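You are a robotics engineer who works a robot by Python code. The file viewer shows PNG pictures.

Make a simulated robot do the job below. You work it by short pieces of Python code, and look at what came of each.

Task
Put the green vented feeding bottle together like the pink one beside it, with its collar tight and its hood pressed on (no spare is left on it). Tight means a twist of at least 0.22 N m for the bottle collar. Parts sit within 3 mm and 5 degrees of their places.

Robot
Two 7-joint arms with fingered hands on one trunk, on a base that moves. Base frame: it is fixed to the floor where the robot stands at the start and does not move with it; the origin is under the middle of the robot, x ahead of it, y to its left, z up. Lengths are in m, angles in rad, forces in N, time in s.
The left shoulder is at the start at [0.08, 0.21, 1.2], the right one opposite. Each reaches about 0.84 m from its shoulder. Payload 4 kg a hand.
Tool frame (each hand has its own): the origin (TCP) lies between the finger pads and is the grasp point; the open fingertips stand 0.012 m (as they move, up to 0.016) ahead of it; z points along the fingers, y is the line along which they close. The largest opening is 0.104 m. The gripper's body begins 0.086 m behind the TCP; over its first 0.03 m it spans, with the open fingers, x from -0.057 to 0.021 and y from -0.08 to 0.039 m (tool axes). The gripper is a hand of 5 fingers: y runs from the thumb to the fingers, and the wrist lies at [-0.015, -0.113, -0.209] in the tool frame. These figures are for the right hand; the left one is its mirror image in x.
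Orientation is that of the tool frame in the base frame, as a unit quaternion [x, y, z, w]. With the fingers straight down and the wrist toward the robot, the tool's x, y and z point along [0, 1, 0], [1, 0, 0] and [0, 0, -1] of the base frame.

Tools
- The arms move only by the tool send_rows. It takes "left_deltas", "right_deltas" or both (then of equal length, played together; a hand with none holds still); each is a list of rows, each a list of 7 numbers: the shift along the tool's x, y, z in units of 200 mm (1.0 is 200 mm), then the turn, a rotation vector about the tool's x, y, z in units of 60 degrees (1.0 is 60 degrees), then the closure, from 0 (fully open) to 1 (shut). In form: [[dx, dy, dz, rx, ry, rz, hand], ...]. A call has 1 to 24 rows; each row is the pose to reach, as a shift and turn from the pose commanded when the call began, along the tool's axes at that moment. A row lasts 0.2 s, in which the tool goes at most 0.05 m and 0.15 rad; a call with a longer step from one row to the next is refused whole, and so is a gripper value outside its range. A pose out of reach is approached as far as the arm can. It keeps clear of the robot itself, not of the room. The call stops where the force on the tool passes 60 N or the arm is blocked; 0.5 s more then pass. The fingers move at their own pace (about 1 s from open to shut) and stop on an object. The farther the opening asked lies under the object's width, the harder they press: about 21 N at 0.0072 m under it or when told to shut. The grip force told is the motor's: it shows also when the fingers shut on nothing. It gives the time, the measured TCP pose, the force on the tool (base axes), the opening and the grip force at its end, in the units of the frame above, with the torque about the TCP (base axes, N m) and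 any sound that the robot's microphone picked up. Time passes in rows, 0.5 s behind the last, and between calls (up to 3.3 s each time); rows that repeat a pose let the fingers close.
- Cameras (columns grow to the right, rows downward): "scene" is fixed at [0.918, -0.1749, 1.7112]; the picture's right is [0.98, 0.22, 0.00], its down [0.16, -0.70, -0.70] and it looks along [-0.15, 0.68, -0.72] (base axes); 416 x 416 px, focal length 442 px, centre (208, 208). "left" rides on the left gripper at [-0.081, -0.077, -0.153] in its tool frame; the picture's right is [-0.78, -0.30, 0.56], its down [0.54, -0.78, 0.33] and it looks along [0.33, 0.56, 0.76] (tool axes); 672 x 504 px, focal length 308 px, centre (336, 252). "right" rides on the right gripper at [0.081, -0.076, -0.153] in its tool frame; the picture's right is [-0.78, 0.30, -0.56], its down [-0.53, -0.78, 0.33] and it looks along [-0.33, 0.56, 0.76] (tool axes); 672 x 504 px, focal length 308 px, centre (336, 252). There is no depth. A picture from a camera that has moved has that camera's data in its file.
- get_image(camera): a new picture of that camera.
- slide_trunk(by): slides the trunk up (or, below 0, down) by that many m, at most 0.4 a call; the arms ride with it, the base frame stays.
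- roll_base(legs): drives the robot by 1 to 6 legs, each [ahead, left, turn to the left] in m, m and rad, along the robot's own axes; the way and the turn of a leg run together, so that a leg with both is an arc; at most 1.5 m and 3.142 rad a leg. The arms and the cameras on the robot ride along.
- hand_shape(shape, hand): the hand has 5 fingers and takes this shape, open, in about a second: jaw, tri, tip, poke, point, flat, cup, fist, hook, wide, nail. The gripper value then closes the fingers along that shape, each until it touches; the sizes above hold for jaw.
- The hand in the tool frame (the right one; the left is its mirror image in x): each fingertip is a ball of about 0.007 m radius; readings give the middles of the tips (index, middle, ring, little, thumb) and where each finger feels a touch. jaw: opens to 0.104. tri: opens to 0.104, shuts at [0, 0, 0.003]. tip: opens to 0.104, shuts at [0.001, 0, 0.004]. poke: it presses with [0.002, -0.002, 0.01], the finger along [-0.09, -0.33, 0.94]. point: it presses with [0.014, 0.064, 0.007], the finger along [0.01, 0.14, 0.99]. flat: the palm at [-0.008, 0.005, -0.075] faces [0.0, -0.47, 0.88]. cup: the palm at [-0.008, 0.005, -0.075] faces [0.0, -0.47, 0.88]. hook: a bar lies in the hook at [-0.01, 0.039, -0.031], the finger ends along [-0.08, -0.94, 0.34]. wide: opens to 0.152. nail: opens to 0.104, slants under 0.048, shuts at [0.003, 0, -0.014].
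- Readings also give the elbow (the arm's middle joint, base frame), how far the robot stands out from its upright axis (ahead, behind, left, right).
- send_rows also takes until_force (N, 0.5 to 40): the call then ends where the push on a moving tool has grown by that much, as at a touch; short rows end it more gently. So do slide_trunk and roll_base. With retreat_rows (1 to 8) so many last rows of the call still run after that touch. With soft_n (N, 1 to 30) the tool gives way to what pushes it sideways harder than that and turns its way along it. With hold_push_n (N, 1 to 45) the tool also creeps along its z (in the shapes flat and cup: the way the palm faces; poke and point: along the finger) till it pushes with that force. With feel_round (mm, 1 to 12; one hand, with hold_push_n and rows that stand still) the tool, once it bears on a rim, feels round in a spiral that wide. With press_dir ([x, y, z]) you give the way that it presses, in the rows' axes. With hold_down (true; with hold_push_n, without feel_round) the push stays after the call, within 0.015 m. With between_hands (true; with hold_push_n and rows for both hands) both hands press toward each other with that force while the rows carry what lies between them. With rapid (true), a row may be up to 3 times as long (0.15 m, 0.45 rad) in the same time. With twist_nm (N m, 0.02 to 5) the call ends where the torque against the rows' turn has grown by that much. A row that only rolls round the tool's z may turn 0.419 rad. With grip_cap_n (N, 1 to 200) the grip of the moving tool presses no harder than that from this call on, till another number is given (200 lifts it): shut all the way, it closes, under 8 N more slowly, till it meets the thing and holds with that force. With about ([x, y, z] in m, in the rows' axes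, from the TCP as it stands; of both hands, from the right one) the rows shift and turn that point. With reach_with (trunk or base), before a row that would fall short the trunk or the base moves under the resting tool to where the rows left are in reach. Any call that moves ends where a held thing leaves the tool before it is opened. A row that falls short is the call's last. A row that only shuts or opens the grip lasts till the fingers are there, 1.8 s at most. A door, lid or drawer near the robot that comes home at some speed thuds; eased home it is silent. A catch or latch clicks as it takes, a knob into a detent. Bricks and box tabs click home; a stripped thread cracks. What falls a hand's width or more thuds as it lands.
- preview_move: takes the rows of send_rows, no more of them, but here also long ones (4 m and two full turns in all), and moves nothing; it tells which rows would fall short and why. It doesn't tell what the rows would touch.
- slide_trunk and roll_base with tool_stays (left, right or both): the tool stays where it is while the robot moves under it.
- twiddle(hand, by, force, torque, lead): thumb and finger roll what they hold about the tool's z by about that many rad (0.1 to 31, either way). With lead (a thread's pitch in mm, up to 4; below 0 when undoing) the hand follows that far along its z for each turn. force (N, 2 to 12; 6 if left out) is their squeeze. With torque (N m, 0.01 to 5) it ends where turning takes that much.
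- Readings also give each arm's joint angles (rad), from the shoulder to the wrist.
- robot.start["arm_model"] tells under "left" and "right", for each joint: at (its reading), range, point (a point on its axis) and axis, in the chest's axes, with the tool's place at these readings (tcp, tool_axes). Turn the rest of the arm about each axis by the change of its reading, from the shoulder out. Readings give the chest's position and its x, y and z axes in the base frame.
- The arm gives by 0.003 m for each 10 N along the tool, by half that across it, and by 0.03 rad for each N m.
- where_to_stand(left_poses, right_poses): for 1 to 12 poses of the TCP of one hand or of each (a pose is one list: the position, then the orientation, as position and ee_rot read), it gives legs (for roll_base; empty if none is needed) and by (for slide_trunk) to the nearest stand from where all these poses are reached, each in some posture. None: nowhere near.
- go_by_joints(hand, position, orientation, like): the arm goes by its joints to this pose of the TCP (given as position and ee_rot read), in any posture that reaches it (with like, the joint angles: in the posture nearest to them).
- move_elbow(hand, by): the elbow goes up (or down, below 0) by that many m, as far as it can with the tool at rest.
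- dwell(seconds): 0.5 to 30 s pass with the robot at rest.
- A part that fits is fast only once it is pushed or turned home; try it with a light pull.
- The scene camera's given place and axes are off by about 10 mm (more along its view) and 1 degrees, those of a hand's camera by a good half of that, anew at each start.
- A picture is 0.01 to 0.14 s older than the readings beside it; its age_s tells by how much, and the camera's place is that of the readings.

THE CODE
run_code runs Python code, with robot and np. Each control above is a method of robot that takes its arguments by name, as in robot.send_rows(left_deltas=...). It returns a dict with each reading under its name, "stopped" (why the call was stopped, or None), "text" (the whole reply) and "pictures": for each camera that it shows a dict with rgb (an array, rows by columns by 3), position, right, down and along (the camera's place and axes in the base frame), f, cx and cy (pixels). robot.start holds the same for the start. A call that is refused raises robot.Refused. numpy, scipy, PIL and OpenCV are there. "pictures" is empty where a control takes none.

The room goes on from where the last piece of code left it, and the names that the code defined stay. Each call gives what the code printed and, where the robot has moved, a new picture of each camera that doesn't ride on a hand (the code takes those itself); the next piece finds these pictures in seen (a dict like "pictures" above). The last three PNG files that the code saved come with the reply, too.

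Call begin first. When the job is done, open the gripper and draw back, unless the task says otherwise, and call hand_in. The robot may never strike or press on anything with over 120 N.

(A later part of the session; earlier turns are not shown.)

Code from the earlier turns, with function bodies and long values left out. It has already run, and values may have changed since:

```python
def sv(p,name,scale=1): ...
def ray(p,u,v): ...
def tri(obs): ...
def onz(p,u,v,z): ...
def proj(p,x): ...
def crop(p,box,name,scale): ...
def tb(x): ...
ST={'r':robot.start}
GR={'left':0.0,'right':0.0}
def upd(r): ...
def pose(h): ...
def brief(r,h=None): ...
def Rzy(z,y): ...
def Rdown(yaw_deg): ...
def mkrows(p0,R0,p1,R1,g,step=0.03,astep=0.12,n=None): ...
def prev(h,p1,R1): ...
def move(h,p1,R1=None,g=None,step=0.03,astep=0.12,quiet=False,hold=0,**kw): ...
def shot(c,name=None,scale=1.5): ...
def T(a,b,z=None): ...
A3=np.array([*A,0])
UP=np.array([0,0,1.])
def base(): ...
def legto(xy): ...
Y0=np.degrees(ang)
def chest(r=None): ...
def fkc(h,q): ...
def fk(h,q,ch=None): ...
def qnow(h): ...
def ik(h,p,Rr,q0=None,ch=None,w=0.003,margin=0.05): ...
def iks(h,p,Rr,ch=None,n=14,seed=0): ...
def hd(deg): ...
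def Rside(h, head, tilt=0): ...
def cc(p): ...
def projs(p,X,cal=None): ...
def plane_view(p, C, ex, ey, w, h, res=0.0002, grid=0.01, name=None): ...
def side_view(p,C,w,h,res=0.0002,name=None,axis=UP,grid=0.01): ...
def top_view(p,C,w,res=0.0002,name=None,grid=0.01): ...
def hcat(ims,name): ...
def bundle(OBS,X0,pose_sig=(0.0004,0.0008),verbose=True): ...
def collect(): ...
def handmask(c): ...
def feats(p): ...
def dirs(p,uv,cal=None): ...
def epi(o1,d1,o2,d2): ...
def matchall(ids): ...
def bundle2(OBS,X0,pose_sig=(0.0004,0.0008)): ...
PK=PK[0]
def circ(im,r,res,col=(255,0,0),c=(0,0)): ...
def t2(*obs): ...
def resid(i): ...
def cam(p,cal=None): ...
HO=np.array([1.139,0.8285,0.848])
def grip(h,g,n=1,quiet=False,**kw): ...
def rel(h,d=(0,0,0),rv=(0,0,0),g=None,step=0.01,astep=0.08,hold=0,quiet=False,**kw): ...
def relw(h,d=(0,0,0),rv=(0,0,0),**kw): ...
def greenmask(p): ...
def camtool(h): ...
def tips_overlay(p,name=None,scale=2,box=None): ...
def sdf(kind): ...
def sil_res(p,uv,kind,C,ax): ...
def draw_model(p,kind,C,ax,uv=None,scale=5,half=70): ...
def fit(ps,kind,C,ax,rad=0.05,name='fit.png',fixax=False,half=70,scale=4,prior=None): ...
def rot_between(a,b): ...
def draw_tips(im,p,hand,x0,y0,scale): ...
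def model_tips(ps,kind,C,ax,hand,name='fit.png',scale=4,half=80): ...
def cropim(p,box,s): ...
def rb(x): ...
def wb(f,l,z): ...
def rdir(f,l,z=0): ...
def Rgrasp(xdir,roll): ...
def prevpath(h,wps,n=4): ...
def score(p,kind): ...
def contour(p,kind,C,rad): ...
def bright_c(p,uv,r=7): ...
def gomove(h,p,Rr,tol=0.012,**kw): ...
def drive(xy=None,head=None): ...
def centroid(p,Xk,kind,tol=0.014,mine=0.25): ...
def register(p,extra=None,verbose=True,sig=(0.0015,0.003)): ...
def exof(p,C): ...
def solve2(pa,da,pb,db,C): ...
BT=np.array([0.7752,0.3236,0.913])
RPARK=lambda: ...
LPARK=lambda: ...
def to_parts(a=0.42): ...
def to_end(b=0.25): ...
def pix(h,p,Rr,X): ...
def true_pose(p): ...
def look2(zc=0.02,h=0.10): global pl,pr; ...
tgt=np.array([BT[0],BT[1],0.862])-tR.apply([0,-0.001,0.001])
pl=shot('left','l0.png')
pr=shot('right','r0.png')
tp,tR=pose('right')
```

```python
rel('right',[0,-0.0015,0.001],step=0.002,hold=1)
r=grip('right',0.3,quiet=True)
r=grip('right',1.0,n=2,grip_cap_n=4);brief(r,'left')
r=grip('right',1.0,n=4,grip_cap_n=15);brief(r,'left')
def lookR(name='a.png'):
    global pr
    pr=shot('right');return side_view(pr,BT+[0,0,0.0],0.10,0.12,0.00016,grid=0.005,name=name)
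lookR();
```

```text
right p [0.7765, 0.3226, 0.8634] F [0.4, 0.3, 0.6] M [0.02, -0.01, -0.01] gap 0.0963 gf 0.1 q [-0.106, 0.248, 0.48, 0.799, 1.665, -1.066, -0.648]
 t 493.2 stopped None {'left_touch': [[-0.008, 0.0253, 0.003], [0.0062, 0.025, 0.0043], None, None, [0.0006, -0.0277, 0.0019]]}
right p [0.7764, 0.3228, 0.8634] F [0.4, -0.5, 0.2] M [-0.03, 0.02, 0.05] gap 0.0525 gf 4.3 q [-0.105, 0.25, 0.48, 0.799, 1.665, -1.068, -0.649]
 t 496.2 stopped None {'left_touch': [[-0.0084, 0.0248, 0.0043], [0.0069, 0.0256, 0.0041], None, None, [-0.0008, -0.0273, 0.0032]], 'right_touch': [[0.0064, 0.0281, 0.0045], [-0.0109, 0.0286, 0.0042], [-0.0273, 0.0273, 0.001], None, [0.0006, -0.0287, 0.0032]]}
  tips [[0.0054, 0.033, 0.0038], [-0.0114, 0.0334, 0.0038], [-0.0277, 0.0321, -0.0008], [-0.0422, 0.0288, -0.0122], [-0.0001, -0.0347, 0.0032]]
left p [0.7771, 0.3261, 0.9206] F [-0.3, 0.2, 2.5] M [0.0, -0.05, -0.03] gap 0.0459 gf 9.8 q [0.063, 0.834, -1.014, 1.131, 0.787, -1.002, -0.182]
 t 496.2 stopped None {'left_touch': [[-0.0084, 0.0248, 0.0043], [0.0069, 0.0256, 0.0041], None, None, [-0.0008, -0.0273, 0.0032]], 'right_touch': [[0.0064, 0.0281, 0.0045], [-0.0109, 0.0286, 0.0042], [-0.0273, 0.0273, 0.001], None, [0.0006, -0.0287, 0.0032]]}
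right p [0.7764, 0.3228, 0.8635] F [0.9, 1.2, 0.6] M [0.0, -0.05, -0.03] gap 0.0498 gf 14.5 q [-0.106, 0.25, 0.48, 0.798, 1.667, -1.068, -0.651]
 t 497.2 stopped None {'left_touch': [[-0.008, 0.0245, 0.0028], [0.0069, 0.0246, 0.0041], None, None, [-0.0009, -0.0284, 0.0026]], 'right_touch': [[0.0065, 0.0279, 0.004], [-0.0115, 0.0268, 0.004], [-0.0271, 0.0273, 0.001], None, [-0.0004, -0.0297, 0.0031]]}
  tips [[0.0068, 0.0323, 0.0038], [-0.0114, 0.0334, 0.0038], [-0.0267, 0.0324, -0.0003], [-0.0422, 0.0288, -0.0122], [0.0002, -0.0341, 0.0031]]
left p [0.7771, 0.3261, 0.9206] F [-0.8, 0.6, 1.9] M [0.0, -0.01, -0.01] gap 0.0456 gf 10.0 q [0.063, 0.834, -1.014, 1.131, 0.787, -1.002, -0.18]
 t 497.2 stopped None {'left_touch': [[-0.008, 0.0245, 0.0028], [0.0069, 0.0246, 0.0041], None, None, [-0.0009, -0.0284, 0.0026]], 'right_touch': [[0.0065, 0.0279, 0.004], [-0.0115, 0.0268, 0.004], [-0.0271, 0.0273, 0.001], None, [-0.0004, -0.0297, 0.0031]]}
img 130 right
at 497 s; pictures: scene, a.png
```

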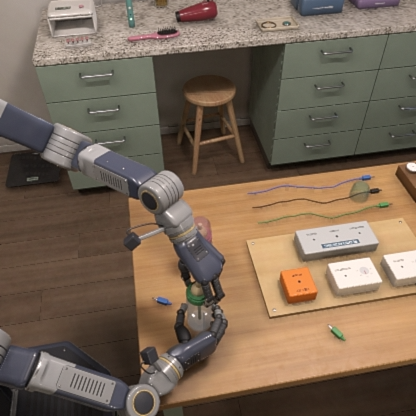

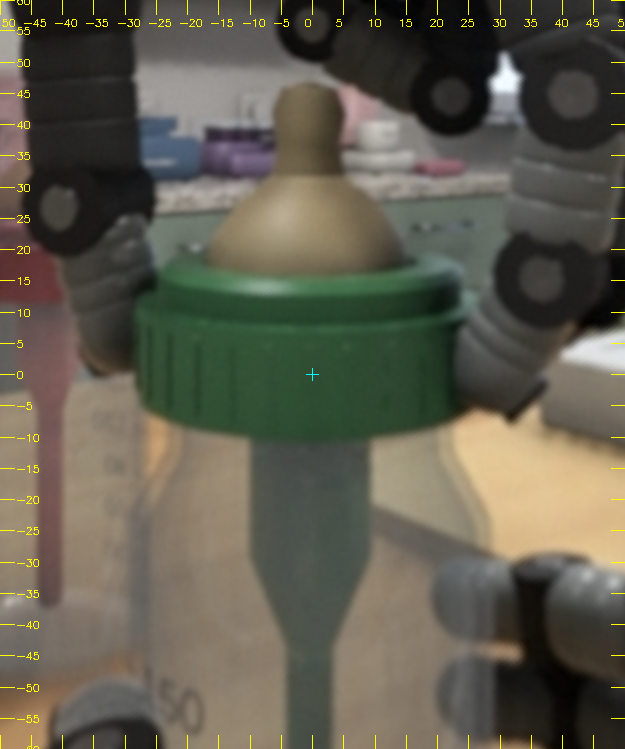

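```python
def psi_now():
    y=pose('left')[1].apply([0,1,0]);return (np.degrees(np.arctan2(y[1],y[0]))-Y0+180)%360-180
def turn(angle_deg,astep=0.1,ctr=(0,-0.001,0.0),hold=0,**kw):
    # positive = clockwise from above (tighten); about the world vertical through the collar centre
    a=np.radians(angle_deg);n=int(np.ceil(abs(a)/astep));axis=pose('left')[1].inv().apply(-UP)
    if np.degrees(np.arccos(axis[2]))<0.8: axis=np.array([0,0,1.])
    rows=[[0,0,0]+list(axis*a*i/n/(np.pi/3))+[GR['left']] for i in range(1,n+1)];rows+=[rows[-1]]*hold
    r=upd(robot.send_rows(left_deltas=rows,about=list(ctr),**kw))
    for h in ('left','right'): print(h,r[h+'_position'],'F',r[h+'_ft_force'],'M',r[h+'_moment'],'gf',r[h+'_finger_force'])
    print(' psi',round(psi_now(),1),'tilt',np.round(np.degrees(pose('left')[1].apply([0,0,1])[:2]),2),'t',r['time'],r['stopped'],r.get('heard'),r.get('left_touch'))
    return r
print(psi_now())
r=turn(-70,hold_push_n=3,twist_nm=0.15)
print(r['text'])
lookR();
```

```text
-54.80222817084976
left [0.7771, 0.3255, 0.9206] F [0.7, 1.4, -0.1] M [0.02, -0.03, -0.15] gf 10.1
right [0.7763, 0.3224, 0.8636] F [0.2, -0.8, 0.8] M [0.01, -0.05, 0.12] gf 14.7
 psi -44.7 tilt [-0.16  0.03] t 498.4 stopped in row 4 (left hand): the torque grew by the amount asked; the commanded pose is now the measured one None [[-0.0085, 0.0237, 0.0041], [0.0075, 0.0252, 0.0042], None, None, [0.0011, -0.0281, 0.0034]]
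time: 498.4
left_position: [0.7771, 0.3255, 0.9206]
left_ee_rot: [0.829, 0.559, -0.001, -0.001]
left_ft_force: [0.7, 1.4, -0.1]
left_moment: [0.02, -0.03, -0.15]
left_finger_gap: 0.0454
left_finger_force: 10.1
left_shape: tri
left_fingertips: [[-0.0083, 0.0297, 0.0032], [0.0077, 0.0292, 0.0034], [0.0253, -0.0036, -0.065], [0.037, -0.0059, -0.0699], [0.0018, -0.0328, 0.0032]]
left_touch: [[-0.0085, 0.0237, 0.0041], [0.0075, 0.0252, 0.0042], -, -, [0.0011, -0.0281, 0.0034]]
left_joint angles: [0.044, 0.801, -1.004, 1.182, 0.609, -1.021, 0.075]
left_elbow: [0.411, 0.5223, 1.0899]
right_position: [0.7763, 0.3224, 0.8636]
right_ee_rot: [0.463, 0.581, 0.419, -0.522]
right_ft_force: [0.2, -0.8, 0.8]
right_moment: [0.01, -0.05, 0.12]
right_finger_gap: 0.0497
right_finger_force: 14.7
right_shape: jaw
right_fingertips: [[0.0068, 0.0323, 0.0038], [-0.0114, 0.0334, 0.0038], [-0.0262, 0.0332, -0.0002], [-0.0422, 0.0288, -0.0122], [0.0002, -0.0341, 0.0031]]
right_touch: [[0.0064, 0.0278, 0.0043], [-0.0107, 0.0272, 0.0048], [-0.0268, 0.0271, 0.0009], -, [0.0002, -0.0282, 0.003]]
right_joint angles: [-0.101, 0.251, 0.48, 0.798, 1.662, -1.073, -0.648]
right_elbow: [0.4439, 0.0645, 1.0109]
left joints allow a turn about the tool's z of: [1.222, -1.92]
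trunk travel left (down, up): [-0.681, 0.159]
robot x, y, heading: [0.2398, 0.1937, 0.41]
stands out: [0.604, 0.27, 0.31, 0.334]
chest position: [0.2458, 0.1926, 1.3051]
chest axes: [[0.9186, 0.3952, -0.0025], [-0.3952, 0.9186, 0.0002], [0.0024, 0.0008, 1.0]]
stopped in row 4 (left hand): the torque grew by the amount asked; the commanded pose is now the measured one
img 131 right
at 498 s; pictures: scene, a.png
```

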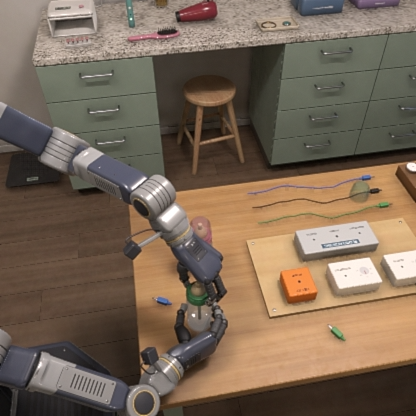

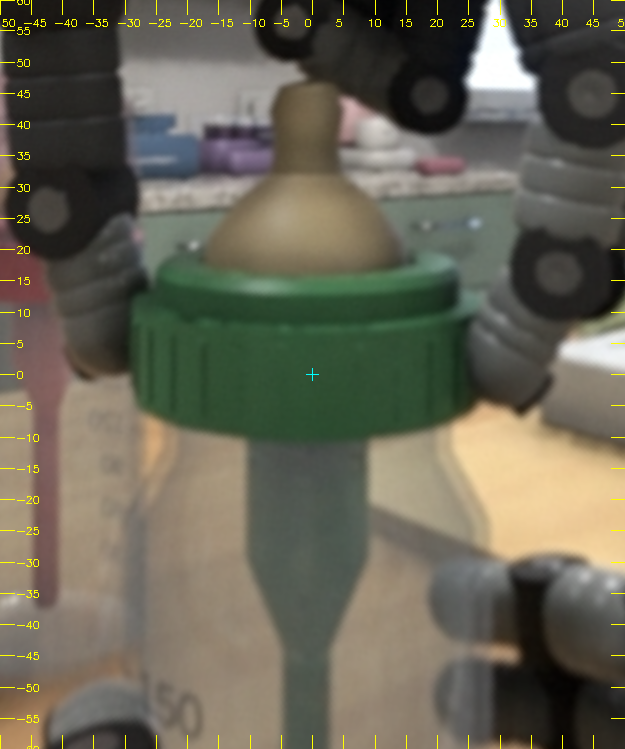

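```python
r=turn(8,astep=0.05)
r=turn(45,astep=0.06,hold_push_n=4,twist_nm=0.18)
lookR();
```

```text
left [0.7771, 0.3259, 0.921] F [1.7, 1.8, -1.2] M [-0.02, 0.01, 0.05] gf 10.2
right [0.7764, 0.3221, 0.8637] F [-1.5, -2.2, 2.6] M [0.02, -0.12, -0.02] gf 14.8
 psi -52.3 tilt [-0.1  -0.06] t 499.5 None None [[-0.0068, 0.0256, 0.0047], [0.0064, 0.0239, 0.004], None, None, [-0.0017, -0.0284, 0.0023]]
left [0.7769, 0.3241, 0.9203] F [-0.1, 0.9, 3.8] M [0.02, 0.03, 0.02] gf 10.1
right [0.7764, 0.3223, 0.8635] F [-1.6, -1.0, 0.4] M [0.02, -0.06, -0.05] gf 15.0
 psi -97.2 tilt [ 0.14 -0.21] t 502.6 None None [[-0.0087, 0.0238, 0.0044], [0.007, 0.0237, 0.0041], None, None, [-0.0005, -0.0281, 0.0027]]
img 132 right
at 503 s; pictures: scene, a.png
```

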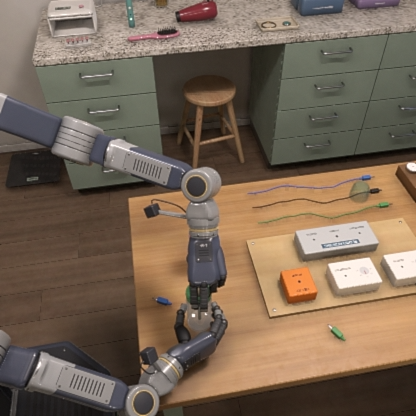

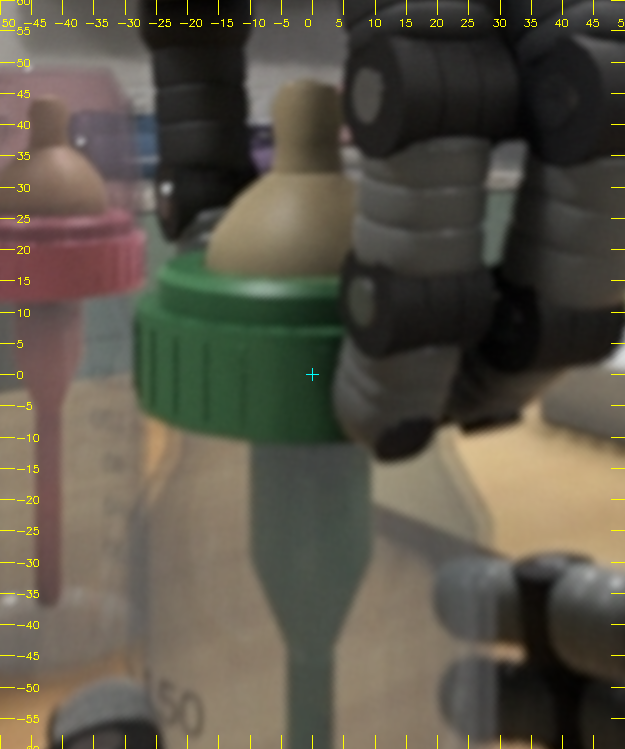

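```python
TOT=[45.0]
def regrip(psi=10,cap=10):
    grip('left',0.27,quiet=True)
    r=turn(psi_now()-psi,astep=0.12,hold=1)
    r=grip('left',1.0,n=2,grip_cap_n=cap)
    return r
def stroke(to=-100,tw=0.15,astep=0.08,push=4):
    a=psi_now();r=turn(a-to,astep=astep,hold_push_n=push,twist_nm=tw);TOT[0]+=a-psi_now();print(' total',round(TOT[0]))
    return r
ims=[]
for k in range(2):
    regrip();r=stroke();ims.append(lookR(None))
    if r['stopped']: break
hcat(ims,'a.png')
```

```text
left [0.7769, 0.3258, 0.9183] F [0.4, 0.1, -1.1] M [-0.01, -0.02, 0.03] gf 0.1
right [0.7764, 0.3223, 0.8637] F [-0.6, -0.7, 2.0] M [0.02, -0.02, -0.01] gf 14.9
 psi 9.9 tilt [-0.15  0.21] t 508.0 None None None
left p [0.7768, 0.3257, 0.9178] F [-0.8, -0.1, -0.2] M [0.0, 0.03, -0.02] gap 0.0468 gf 9.9 q [-0.278, 0.794, -0.862, 1.091, -0.024, -1.415, 1.201]
 t 510.1 stopped None {'left_touch': [[-0.007, 0.0251, 0.0037], [0.0075, 0.025, 0.0042], None, None, [-0.0004, -0.0273, 0.0027]], 'right_touch': [[0.0061, 0.0276, 0.0037], [-0.0115, 0.027, 0.0036], [-0.0284, 0.0268, 0.0012], None, [-0.0011, -0.0275, 0.0027]]}
  tips [[-0.0079, 0.0284, 0.0041], [0.0098, 0.0299, 0.0039], [0.0254, -0.0067, -0.0621], [0.0361, -0.0083, -0.068], [0.0005, -0.033, 0.0031]]
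left [0.7762, 0.3244, 0.9176] F [-2.9, -0.4, 3.1] M [-0.02, -0.01, 0.04] gf 9.5
right [0.7768, 0.3225, 0.8636] F [3.0, 0.3, 1.0] M [0.03, -0.02, -0.03] gf 15.6
 psi -99.8 tilt [ 0.01 -0.11] t 515.4 None None [[-0.0075, 0.0242, 0.0038], [0.0086, 0.0243, 0.004], None, None, [0.001, -0.0285, 0.0026]]
 total 155
img 133 right
left [0.7759, 0.3249, 0.916] F [-0.4, 0.3, -0.2] M [-0.03, 0.0, -0.01] gf 0.0
right [0.7765, 0.3223, 0.8635] F [0.9, 0.3, 0.6] M [0.02, -0.02, 0.0] gf 14.7
 psi 10.1 tilt [-0.01 -0.26] t 520.9 None None None
left p [0.7759, 0.325, 0.9157] F [-0.6, 0.7, -0.2] M [-0.02, 0.0, 0.0] gap 0.0475 gf 10.1 q [-0.297, 0.773, -0.81, 1.093, -0.058, -1.407, 1.183]
 t 522.6 stopped None {'left_touch': [[-0.0068, 0.0251, 0.0042], [0.0072, 0.0244, 0.0036], None, None, [-0.0004, -0.0273, 0.0033]], 'right_touch': [[0.0064, 0.0281, 0.0044], [-0.0109, 0.028, 0.0054], [-0.0272, 0.0268, 0.0002], None, [0.0006, -0.0282, 0.0037]]}
  tips [[-0.0078, 0.0292, 0.004], [0.0088, 0.0301, 0.0037], [0.0248, -0.0071, -0.0596], [0.036, -0.007, -0.065], [0.0003, -0.0322, 0.0031]]
left [0.7765, 0.3236, 0.9146] F [-1.3, 1.9, 2.3] M [0.07, -0.01, 0.04] gf 9.5
right [0.7768, 0.3222, 0.8635] F [1.3, -0.7, 0.8] M [0.03, -0.11, -0.04] gf 14.7
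 psi -99.6 tilt [0.11 0.01] t 527.9 None None [[-0.0079, 0.0246, 0.0033], [0.0074, 0.0251, 0.0038], None, None, [-0.0002, -0.0294, 0.0031]]
 total 264
img 134 right
at 528 s; pictures: scene, a.png
```

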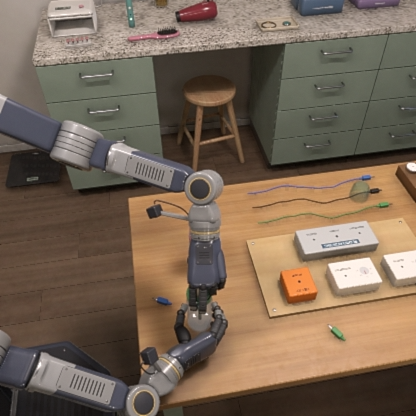

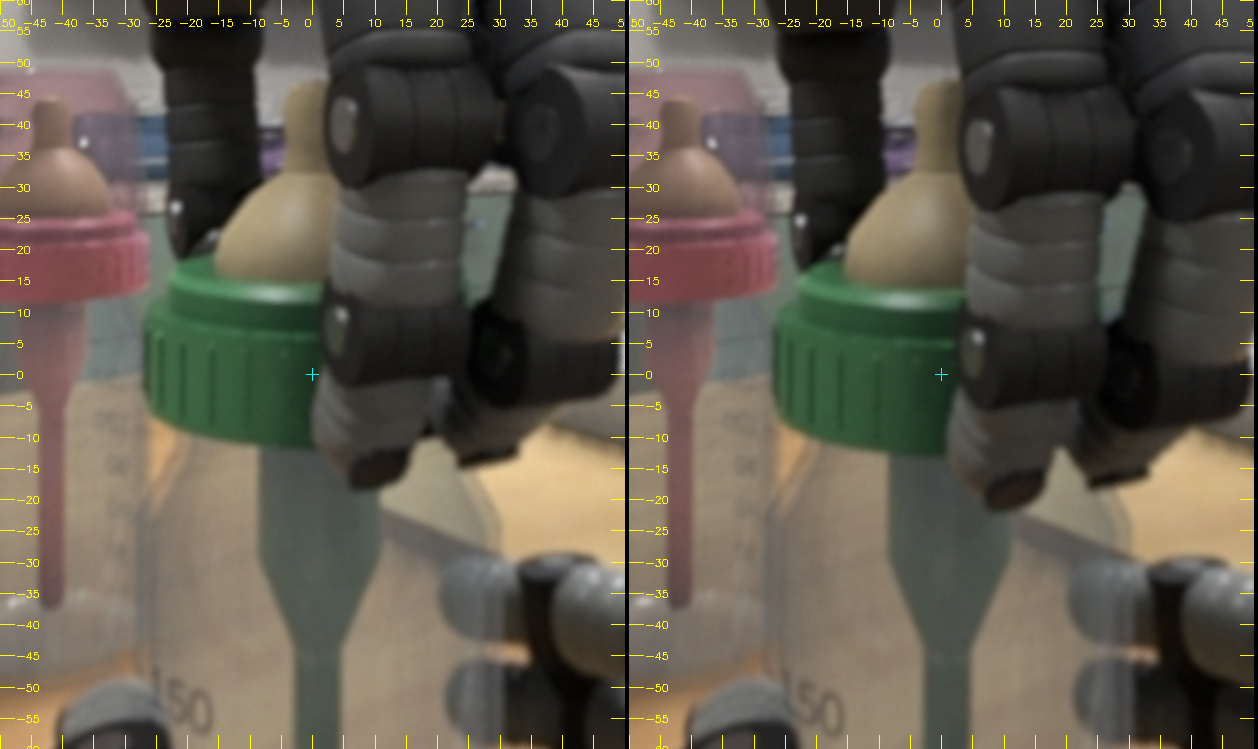

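```python
def regrip(psi=10,cap=10):
    grip('left',0.27,quiet=True)
    z=0.921-0.0035*TOT[0]/360
    relw('left',[0,0,z-pose('left')[0][2]],step=0.003,quiet=True)
    r=turn(psi_now()-psi,astep=0.12,hold=1)
    e=np.array([0.7768,0.3252,z])-pose('left')[0]
    if np.linalg.norm(e)>0.0015: relw('left',e*0.7,step=0.003,quiet=True)
    r=grip('left',1.0,n=2,grip_cap_n=cap,quiet=True);print(' regrip',r['left_position'],r['left_ft_force'],r['left_moment'],r['left_finger_force'],r.get('left_touch'))
    return r
ims=[]
for k in range(3):
    regrip(cap=14);r=stroke(astep=0.08,tw=0.14);ims.append(lookR(None))
    if r['stopped']: break
hcat(ims[-2:],'a.png')
```

```text
code87:7: RuntimeWarning: invalid value encountered in arccos
  if np.degrees(np.arccos(axis[2]))<0.8: axis=np.array([0,0,1.])
left [0.7768, 0.3241, 0.9179] F [-0.3, 1.4, 0.5] M [0.01, 0.0, -0.01] gf 0.0
right [0.7766, 0.3222, 0.8635] F [-0.5, 0.0, 1.3] M [0.03, -0.05, -0.02] gf 15.1
 psi 10.1 tilt [ 0.09 -0.31] t 533.7 None None None
 regrip [0.7768, 0.3245, 0.9176] [1.5, 0.6, -0.2] [0.0, -0.01, 0.02] 13.4 [[-0.0083, 0.0247, 0.0044], [0.0071, 0.0256, 0.0042], None, None, [0.0, -0.0285, 0.0035]]
left [0.7766, 0.3235, 0.9152] F [-0.5, -1.4, 3.9] M [-0.01, 0.06, 0.03] gf 14.1
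right [0.7765, 0.3227, 0.8636] F [1.0, 1.6, 0.3] M [0.01, -0.05, -0.02] gf 15.2
 psi -99.8 tilt [0.11 0.01] t 541.1 None None [[-0.008, 0.0243, 0.0036], [0.0068, 0.0243, 0.003], None, None, [-0.0012, -0.0288, 0.0033]]
 total 374
img 135 right
left [0.7777, 0.3266, 0.9175] F [-0.1, 1.1, -0.2] M [0.01, 0.03, 0.01] gf 0.1
right [0.7765, 0.3223, 0.8636] F [-0.2, 0.6, 1.1] M [0.04, -0.03, -0.01] gf 15.4
 psi 9.9 tilt [ 0.1  -0.06] t 547.2 None None None
 regrip [0.7762, 0.3232, 0.9167] [0.9, 0.5, -0.3] [0.01, 0.01, 0.02] 13.9 [[-0.0074, 0.0249, 0.0036], [0.008, 0.0255, 0.0035], None, None, [-0.0002, -0.0272, 0.0028]]
left [0.7764, 0.3224, 0.9162] F [-2.7, 0.7, 4.6] M [0.04, 0.03, 0.02] gf 14.0
right [0.777, 0.3221, 0.8637] F [2.4, -1.6, 1.7] M [0.0, -0.01, -0.04] gf 15.4
 psi -100.0 tilt [-0.01  0.11] t 555.0 None None [[-0.0071, 0.0237, 0.0046], [0.0074, 0.0234, 0.0044], None, None, [0.0001, -0.0282, 0.0027]]
 total 484
img 136 right
left [0.7772, 0.3243, 0.9144] F [0.1, -0.4, -0.1] M [0.0, 0.0, 0.03] gf 0.0
right [0.7766, 0.3223, 0.8636] F [0.3, 0.1, 1.9] M [0.02, -0.04, -0.02] gf 15.6
 psi 10.2 tilt [ 0.05 -0.16] t 561.5 None None None
 regrip [0.777, 0.3239, 0.9147] [1.5, 0.9, -0.2] [0.02, -0.04, 0.02] 13.9 [[-0.0086, 0.0247, 0.0039], [0.0074, 0.0253, 0.0036], None, None, [-0.0007, -0.0281, 0.0029]]
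left [0.7748, 0.3226, 0.9135] F [1.0, 2.5, 3.8] M [0.05, 0.02, 0.08] gf 14.0
right [0.7764, 0.3222, 0.8633] F [0.3, -1.2, -0.7] M [-0.01, -0.02, -0.01] gf 15.1
 psi -100.0 tilt [0. 0.] t 569.3 None None [[-0.008, 0.0237, 0.004], [0.0072, 0.0244, 0.0036], None, None, [-0.0013, -0.0286, 0.0025]]
 total 594
img 137 right
at 569 s; pictures: scene, a.png
```

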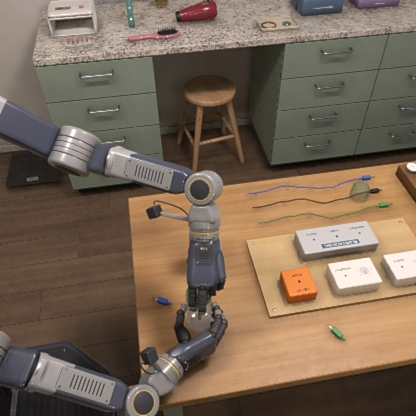

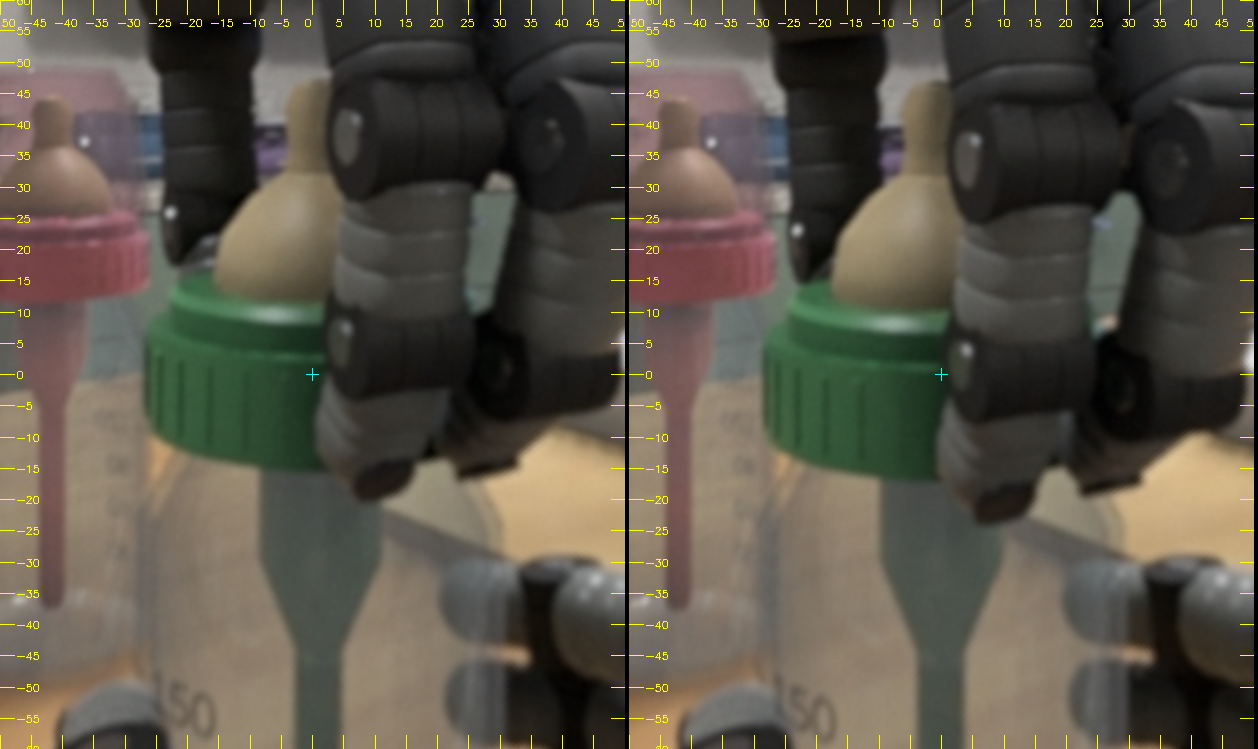

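```python
r=grip('right',1.0,n=2,grip_cap_n=19,quiet=True)
regrip(psi=0,cap=19)
r=upd(robot.dwell(seconds=1));print(r['left_moment'],r['right_moment'])
r=stroke(to=-60,astep=0.045,tw=0.2)
r=upd(robot.dwell(seconds=1));print(r['left_moment'],r['right_moment'])
lookR();
```

```text
left [0.7766, 0.3247, 0.913] F [-0.2, -0.3, 0.1] M [0.0, 0.01, 0.01] gf 0.1
right [0.7766, 0.3224, 0.8635] F [0.3, 0.4, 1.0] M [-0.01, -0.04, 0.0] gf 18.4
 psi 0.1 tilt [-0.13 -0.19] t 576.2 None None None
 regrip [0.7768, 0.3244, 0.9133] [1.3, 0.2, -0.2] [-0.02, -0.03, -0.03] 19.1 [[-0.0069, 0.0226, 0.0043], [0.0082, 0.0241, 0.0039], None, None, [0.0001, -0.0285, 0.0023]]
[0.02, -0.01, 0.03] [0.05, -0.07, -0.02]
left [0.7768, 0.3239, 0.9124] F [-0.9, -1.2, 4.4] M [-0.01, -0.01, 0.07] gf 18.9
right [0.7764, 0.3226, 0.8636] F [0.1, 0.3, -0.3] M [0.01, -0.02, -0.03] gf 19.2
 psi -59.9 tilt [ 0.1  -0.21] t 585.4 None None [[-0.0083, 0.0218, 0.003], [0.0087, 0.0226, 0.0033], None, None, [-0.0003, -0.0299, 0.0029]]
 total 653
[-0.03, -0.02, 0.06] [0.04, -0.03, -0.11]
img 138 right
at 586 s; pictures: scene, a.png
```

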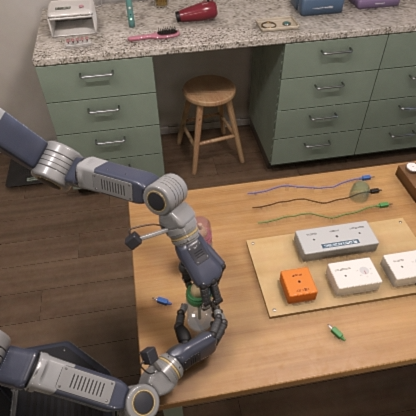

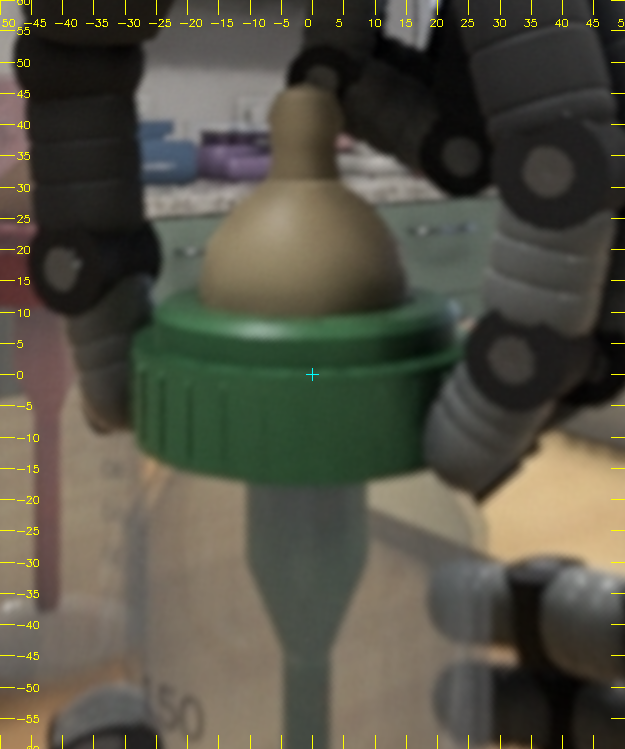

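```python
regrip(psi=5,cap=19)
def meanM(n=3):
    Ms=[]
    for i in range(n):
        r=upd(robot.dwell(seconds=0.5));Ms.append([r['left_moment'][2],r['right_moment'][2]])
    print(' Mz left,right',np.round(np.mean(Ms,0),3),Ms,r.get('heard'));return np.mean(Ms,0)
meanM(2)
r=stroke(to=-55,astep=0.045,tw=0.2)
meanM()
lookR();
```

```text
left [0.7767, 0.3232, 0.912] F [-0.2, -0.3, 1.0] M [0.0, 0.02, 0.01] gf 0.1
right [0.7766, 0.3223, 0.8635] F [-0.3, -0.1, 1.7] M [0.05, -0.05, -0.02] gf 18.7
 psi 4.9 tilt [-0.35  0.08] t 591.1 None None None
 regrip [0.7765, 0.3262, 0.9131] [-0.2, 0.8, 0.4] [0.02, 0.02, 0.02] 19.5 [[-0.0078, 0.0254, 0.0046], [0.0079, 0.0252, 0.0041], None, None, [0.0001, -0.0273, 0.003]]
 Mz left,right [ 0.015 -0.025] [[0.01, -0.01], [0.02, -0.04]] None
left [0.7764, 0.3253, 0.9126] F [-1.4, -0.1, 4.3] M [-0.02, 0.05, 0.11] gf 19.0
right [0.7769, 0.3224, 0.8633] F [2.1, 0.5, 0.5] M [-0.01, -0.05, -0.05] gf 18.9
 psi -54.4 tilt [-0.06  0.1 ] t 599.6 None None [[-0.0069, 0.0251, 0.0045], [0.0082, 0.0254, 0.0043], None, None, [-0.0007, -0.0271, 0.0035]]
 total 713
 Mz left,right [ 0.097 -0.097] [[0.08, -0.09], [0.12, -0.11], [0.09, -0.09]] None
img 139 right
at 601 s; pictures: scene, a.png
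```

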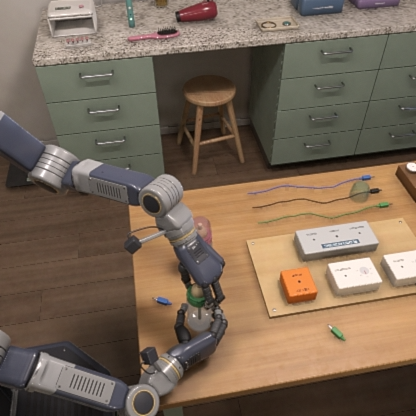

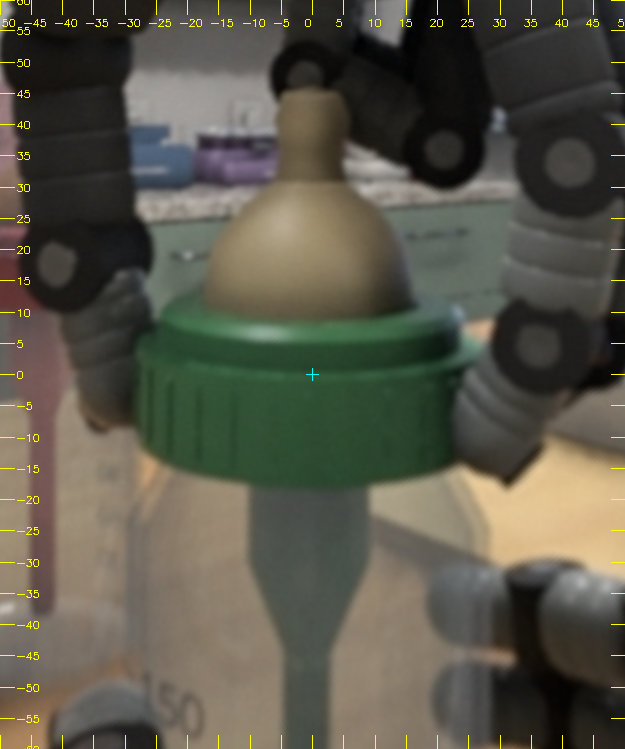

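```python
r=stroke(to=-100,astep=0.035,tw=0.15)
meanM()
lookR();
```

```text
left [0.7763, 0.3251, 0.9129] F [-1.4, -0.4, 2.2] M [0.03, 0.01, 0.2] gf 19.1
right [0.7769, 0.3224, 0.8635] F [2.0, -0.1, 0.8] M [0.03, -0.04, -0.2] gf 18.6
 psi -70.2 tilt [ 0.08 -0.21] t 604.5 stopped in row 9 (left hand): the torque grew by the amount asked; the commanded pose is now the measured one None [[-0.0071, 0.0244, 0.0043], [0.0085, 0.0251, 0.0032], None, None, [0.0006, -0.0273, 0.0032]]
 total 728
 Mz left,right [ 0.247 -0.25 ] [[0.26, -0.25], [0.24, -0.27], [0.24, -0.23]] None
img 140 right
at 606 s; pictures: scene, a.png
```

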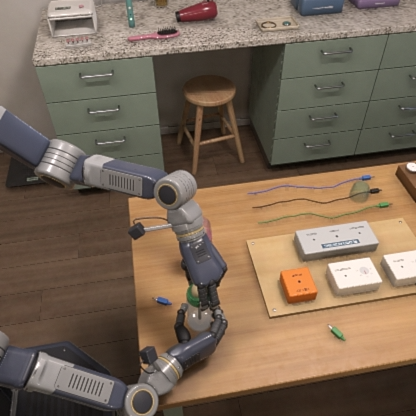

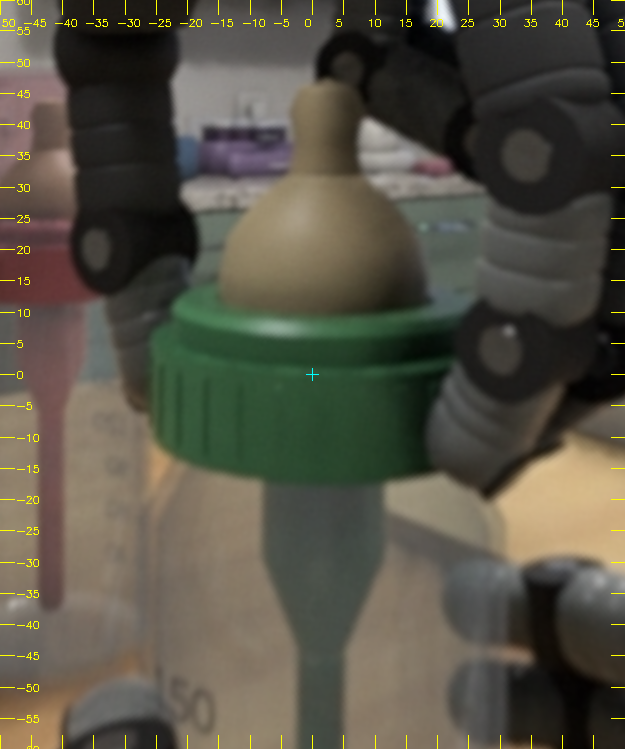

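```python
for k in range(4):
    r=turn(2.5,astep=0.015,hold=1)
    m=meanM(3)
    if m[0]>0.305: break
lookR();
```

```text
left [0.7759, 0.3248, 0.9129] F [0.6, -0.2, 1.3] M [-0.02, -0.02, 0.29] gf 18.9
right [0.7769, 0.3229, 0.8637] F [2.1, 1.7, -0.2] M [-0.02, -0.04, -0.3] gf 19.2
 psi -72.6 tilt [-0.18 -0.19] t 607.0 None None [[-0.0075, 0.0248, 0.0036], [0.0076, 0.0258, 0.0038], None, None, [0.0, -0.0277, 0.0031]]
 Mz left,right [ 0.287 -0.273] [[0.27, -0.26], [0.3, -0.28], [0.29, -0.28]] None
left [0.776, 0.3249, 0.9127] F [-1.8, 0.7, 1.7] M [-0.01, -0.01, 0.29] gf 18.5
right [0.777, 0.3229, 0.8638] F [0.8, 0.1, 0.5] M [0.01, -0.01, -0.33] gf 18.9
 psi -74.9 tilt [-0.15  0.07] t 609.3 None None [[-0.0074, 0.0252, 0.0042], [0.0072, 0.0252, 0.0039], None, None, [0.0006, -0.0277, 0.0024]]
 Mz left,right [ 0.333 -0.323] [[0.34, -0.33], [0.32, -0.31], [0.34, -0.33]] None
img 141 right
at 611 s; pictures: scene, a.png
```

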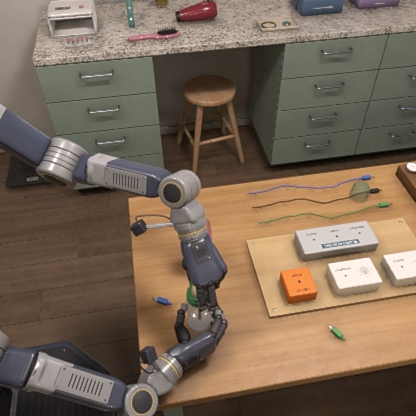

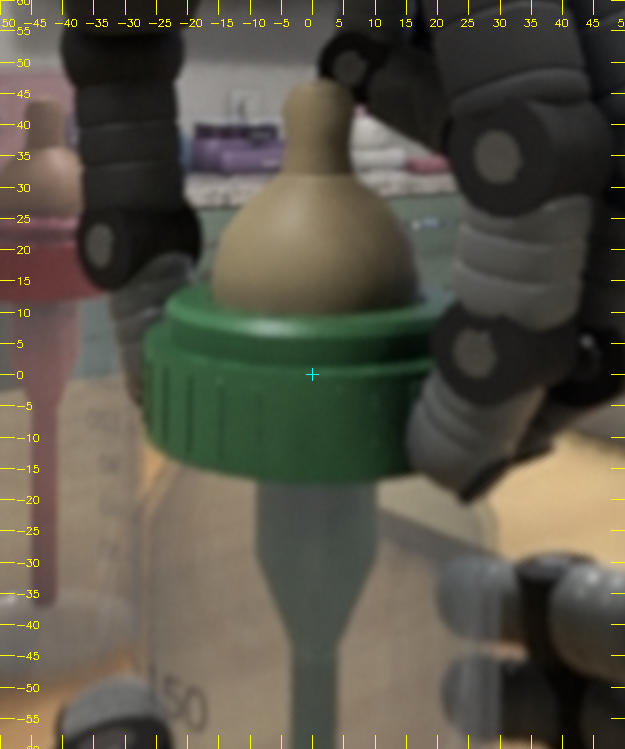

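```python
r=grip('left',0.5,quiet=True);r=grip('left',0.27);brief(r,'right')
relw('left',[0,0,0.085],step=0.012)
r=grip('right',0.47,quiet=True);r=grip('right',0.38,quiet=True);r=grip('right',0.0,quiet=True)
relw('right',-0.09*hd(80)+[0,0,0.012],step=0.012)
gomove('left',pose('left')[0]+[0,0,0.03]-0.03*A3,Rdown(Y0-45))
pl=shot('left','l0.png');pr=shot('right');register(pl);register(pr)
hcat([side_view(p,[x[0],x[1],0.89],0.07,0.19,0.0002) for p in (pr,) for x in (BT,PK)]+[side_view(pl,[BT[0],BT[1],0.89],0.07,0.19,0.0002)],'a.png')
```

```text
left p [0.7779, 0.3243, 0.9135] F [-0.3, 0.0, -0.3] M [0.01, 0.0, 0.02] gap 0.0772 gf 0.0 q [-0.103, 0.81, -0.621, 0.941, 0.888, -1.166, -0.81]
 t 612.8 stopped None {'right_touch': [[0.0065, 0.0281, 0.0037], [-0.0108, 0.0269, 0.0038], [-0.0272, 0.027, 0.0014], None, [-0.0012, -0.0289, 0.003]]}
  tips [[-0.0095, 0.0451, 0.0042], [0.0092, 0.0443, 0.004], [0.025, -0.0071, -0.055], [0.0363, -0.0084, -0.0622], [-0.0001, -0.0462, 0.0034]]
right p [0.7767, 0.3228, 0.8638] F [0.1, -0.2, 0.4] M [-0.04, 0.01, 0.0] gap 0.047 gf 18.9 q [-0.113, 0.241, 0.48, 0.817, 1.672, -1.056, -0.641]
 t 612.8 stopped None {'right_touch': [[0.0065, 0.0281, 0.0037], [-0.0108, 0.0269, 0.0038], [-0.0272, 0.027, 0.0014], None, [-0.0012, -0.0289, 0.003]]}
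left p [0.775, 0.3237, 0.9997] F [0.3, 0.5, -1.3] M [0.0, 0.03, -0.01] gap 0.077 gf 0.1 q [-0.089, 0.904, -0.599, 1.093, 0.883, -1.354, -0.67]
 t 614.7 stopped None {'right_touch': [[0.0061, 0.0283, 0.0037], [-0.0106, 0.0275, 0.0038], [-0.0269, 0.0271, 0.0011], None, [-0.0003, -0.0299, 0.003]]}
right p [0.7961, 0.233, 0.8755] F [0.6, -0.2, -0.7] M [0.01, -0.01, -0.02] gap 0.0964 gf 0.1 q [0.157, 0.278, 0.518, 0.819, 1.47, -1.304, -0.567]
 t 623.6 stopped None {}
left p [0.7491, 0.3133, 1.0273] F [0.3, -0.3, 0.0] M [0.03, 0.01, -0.01] gap 0.077 gf 0.1 q [-0.106, 0.777, -0.625, 1.454, 0.473, -1.422, 0.028]
 t 625.1 stopped None {}
 err mm [-0.4  1.8 -1.1] deg 0.58
img 142 left
img 143 right
reg 142 ['s1', 's2', 's3'] before [ 0.5 -0.5  0.6 -0.7  2.4  1.4] after [-0.6 -0.   0.  -0.3  0.4  1. ] [-2.5 -1.5  0.8 -1.8  6.  -4.9]
reg 143 ['or'] before [-0.1  0.6] after [-0.  0.] [-0.1  0.4  0.1 -0.8 -0.2 -0.1]
at 626 s; pictures: scene, l0.png, a.png
```

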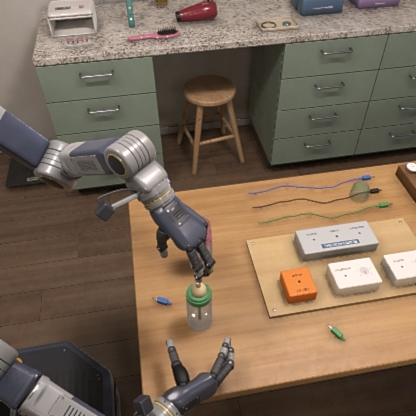

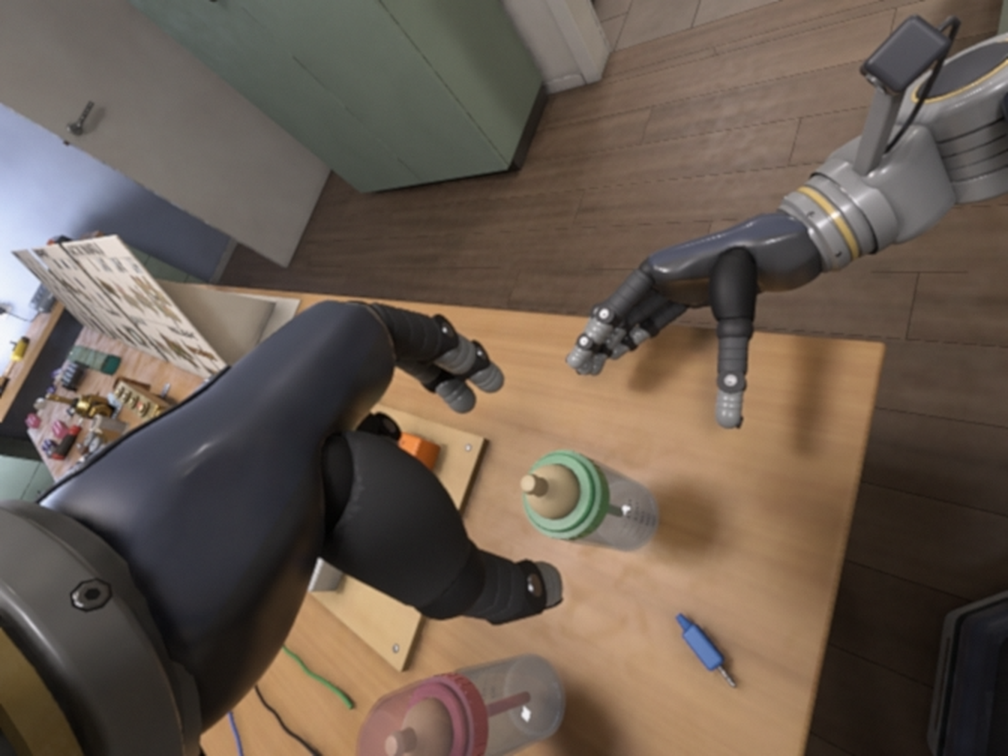

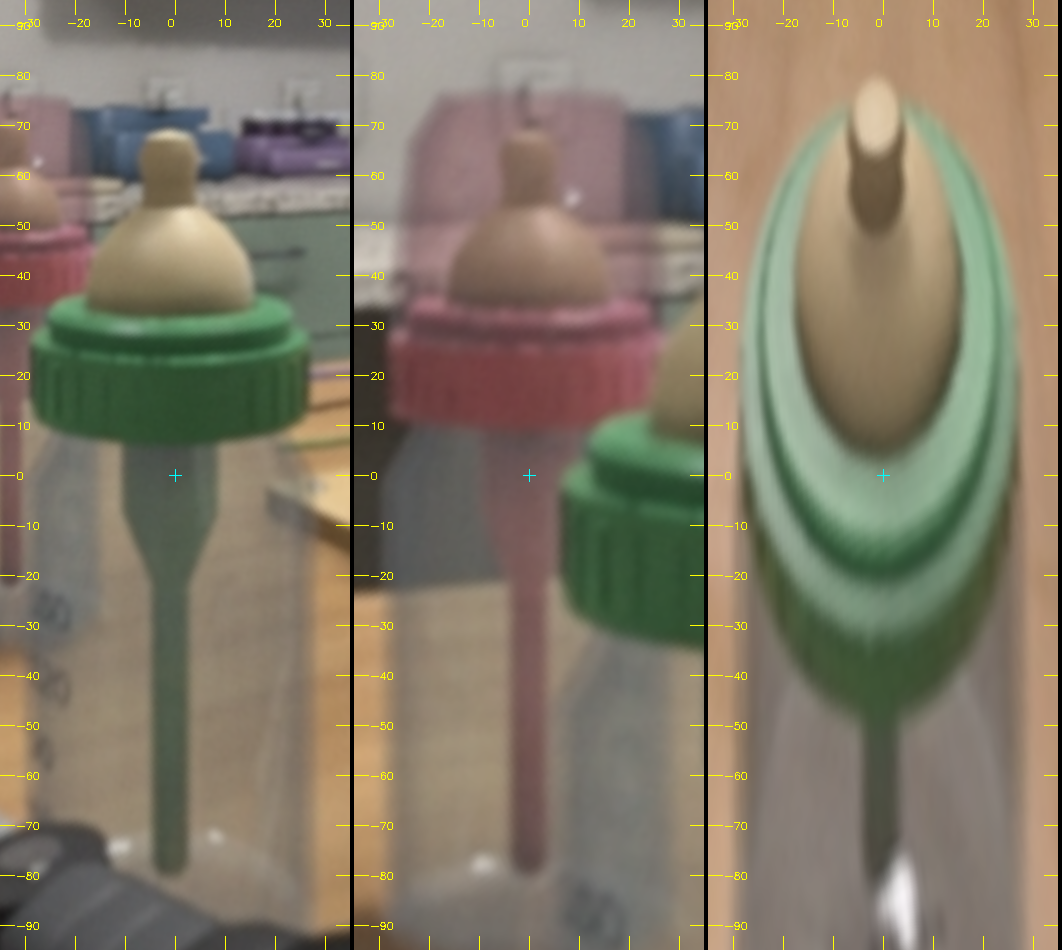

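```python
relw('left',[0,0,0.04],step=0.02,quiet=True)
gomove('left',*LPARK(),g=0.0)
relw('right',[0,0,0.08]-0.03*hd(80),step=0.02,quiet=True)
gomove('right',*RPARK())
print(ST['r']['stands out'])
to_parts(0.52)
r=upd(robot.slide_trunk(by=-0.07));print(r['chest position'])
po,Ro=T(0.51,0.55,0.895),Rside('right',-42,22)
print(pix('right',po,Ro,HO))
if prevpath('right',[(po+[0,0,0.06],Ro),(po,Ro)]):
    gomove('right',po+[0,0,0.06],Ro,g=0.0);gomove('right',po,Ro)
pl=shot('left','l0.png');pr=shot('right','r0.png');register(pl);register(pr)
hcat([side_view(pr,[HO[0],HO[1],0.82],0.09,0.10,0.0002,grid=0.005),top_view(pl,[HO[0],HO[1],0.80],0.08,0.0002),top_view(pl,[HO[0],HO[1],0.848],0.08,0.0002)],'a.png')
```

```text
left p [0.5152, 0.5555, 1.0697] F [-0.6, 1.2, 0.1] M [-0.01, -0.02, -0.02] gap 0.1012 gf 0.1 q [0.675, 0.349, -0.387, 2.255, 0.531, -1.948, -0.255]
 t 631.4 stopped None {}
 err mm [-3.8  0.6 -0.3] deg 0.56
right p [0.6486, 0.1542, 1.0706] F [0.5, -0.6, 0.1] M [0.01, 0.0, -0.04] gap 0.0964 gf 0.1 q [0.241, -0.799, 0.175, 2.416, 0.953, -0.593, 0.403]
 t 635.4 stopped None {}
 err mm [-1.1  0.4  0.6] deg 0.18
[0.471, 0.27, 0.329, 0.307]
drive None [-0.4221  0.7385] -90.5 t 642.1 None
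drive None [-0.4316  0.9974] -90.4 t 644.2 None
drive None [0.5154 1.0004] -90.7 t 649.5 None
[0.8079, 1.2359, 1.2341]
(array([305., 593.]), np.float64(0.268))
every row is in reach
right p [0.9774, 0.8209, 0.955] F [-0.3, -0.2, 0.4] M [0.03, 0.0, 0.0] gap 0.0964 gf 0.0 q [0.569, -0.508, -0.913, 1.981, -0.604, -0.384, 1.552]
 t 654.5 stopped None {}
 err mm [ 0.2 -2.3 -0. ] deg 0.17
right p [0.9787, 0.8233, 0.8949] F [-0.4, 0.2, 0.1] M [-0.02, 0.0, -0.03] gap 0.0964 gf 0.0 q [0.538, -0.506, -0.812, 1.799, -0.833, -0.194, 1.822]
 t 656.7 stopped None {}
 err mm [ 1.5  0.1 -0.1] deg 0.36
img 144 left
img 145 right
reg 144 ['or', 'gc', 'gn', 'gf', 'w1'] before [-0.6  0.1 -0.6  0.3 -0.6  0.3 -0.6  0.3 -0.8  0.3] after [ 0.  -0.1  0.   0.   0.   0.   0.  -0.  -0.1  0.1] [-0.4  0.6 -0.2  0.1 -0.9 -0.7]
reg 145 ['s1', 's2', 's3', 'gc', 'gn', 'gf', 'w1'] before [ 0.7  0.8  0.6  0.   1.   0.5  0.6  0.5  0.7  0.4  1.2 -0.2  0.5  0.3] after [ 0.   0.3  0.  -0.2  0.1  0.2 -0.2  0.1 -0.1 -0.   0.4 -0.6 -0.1 -0. ] [ 0.9  1.1  0.3  1.4  0.2 -0.1]
at 657 s; pictures: scene, l0.png, r0.png, a.png
```

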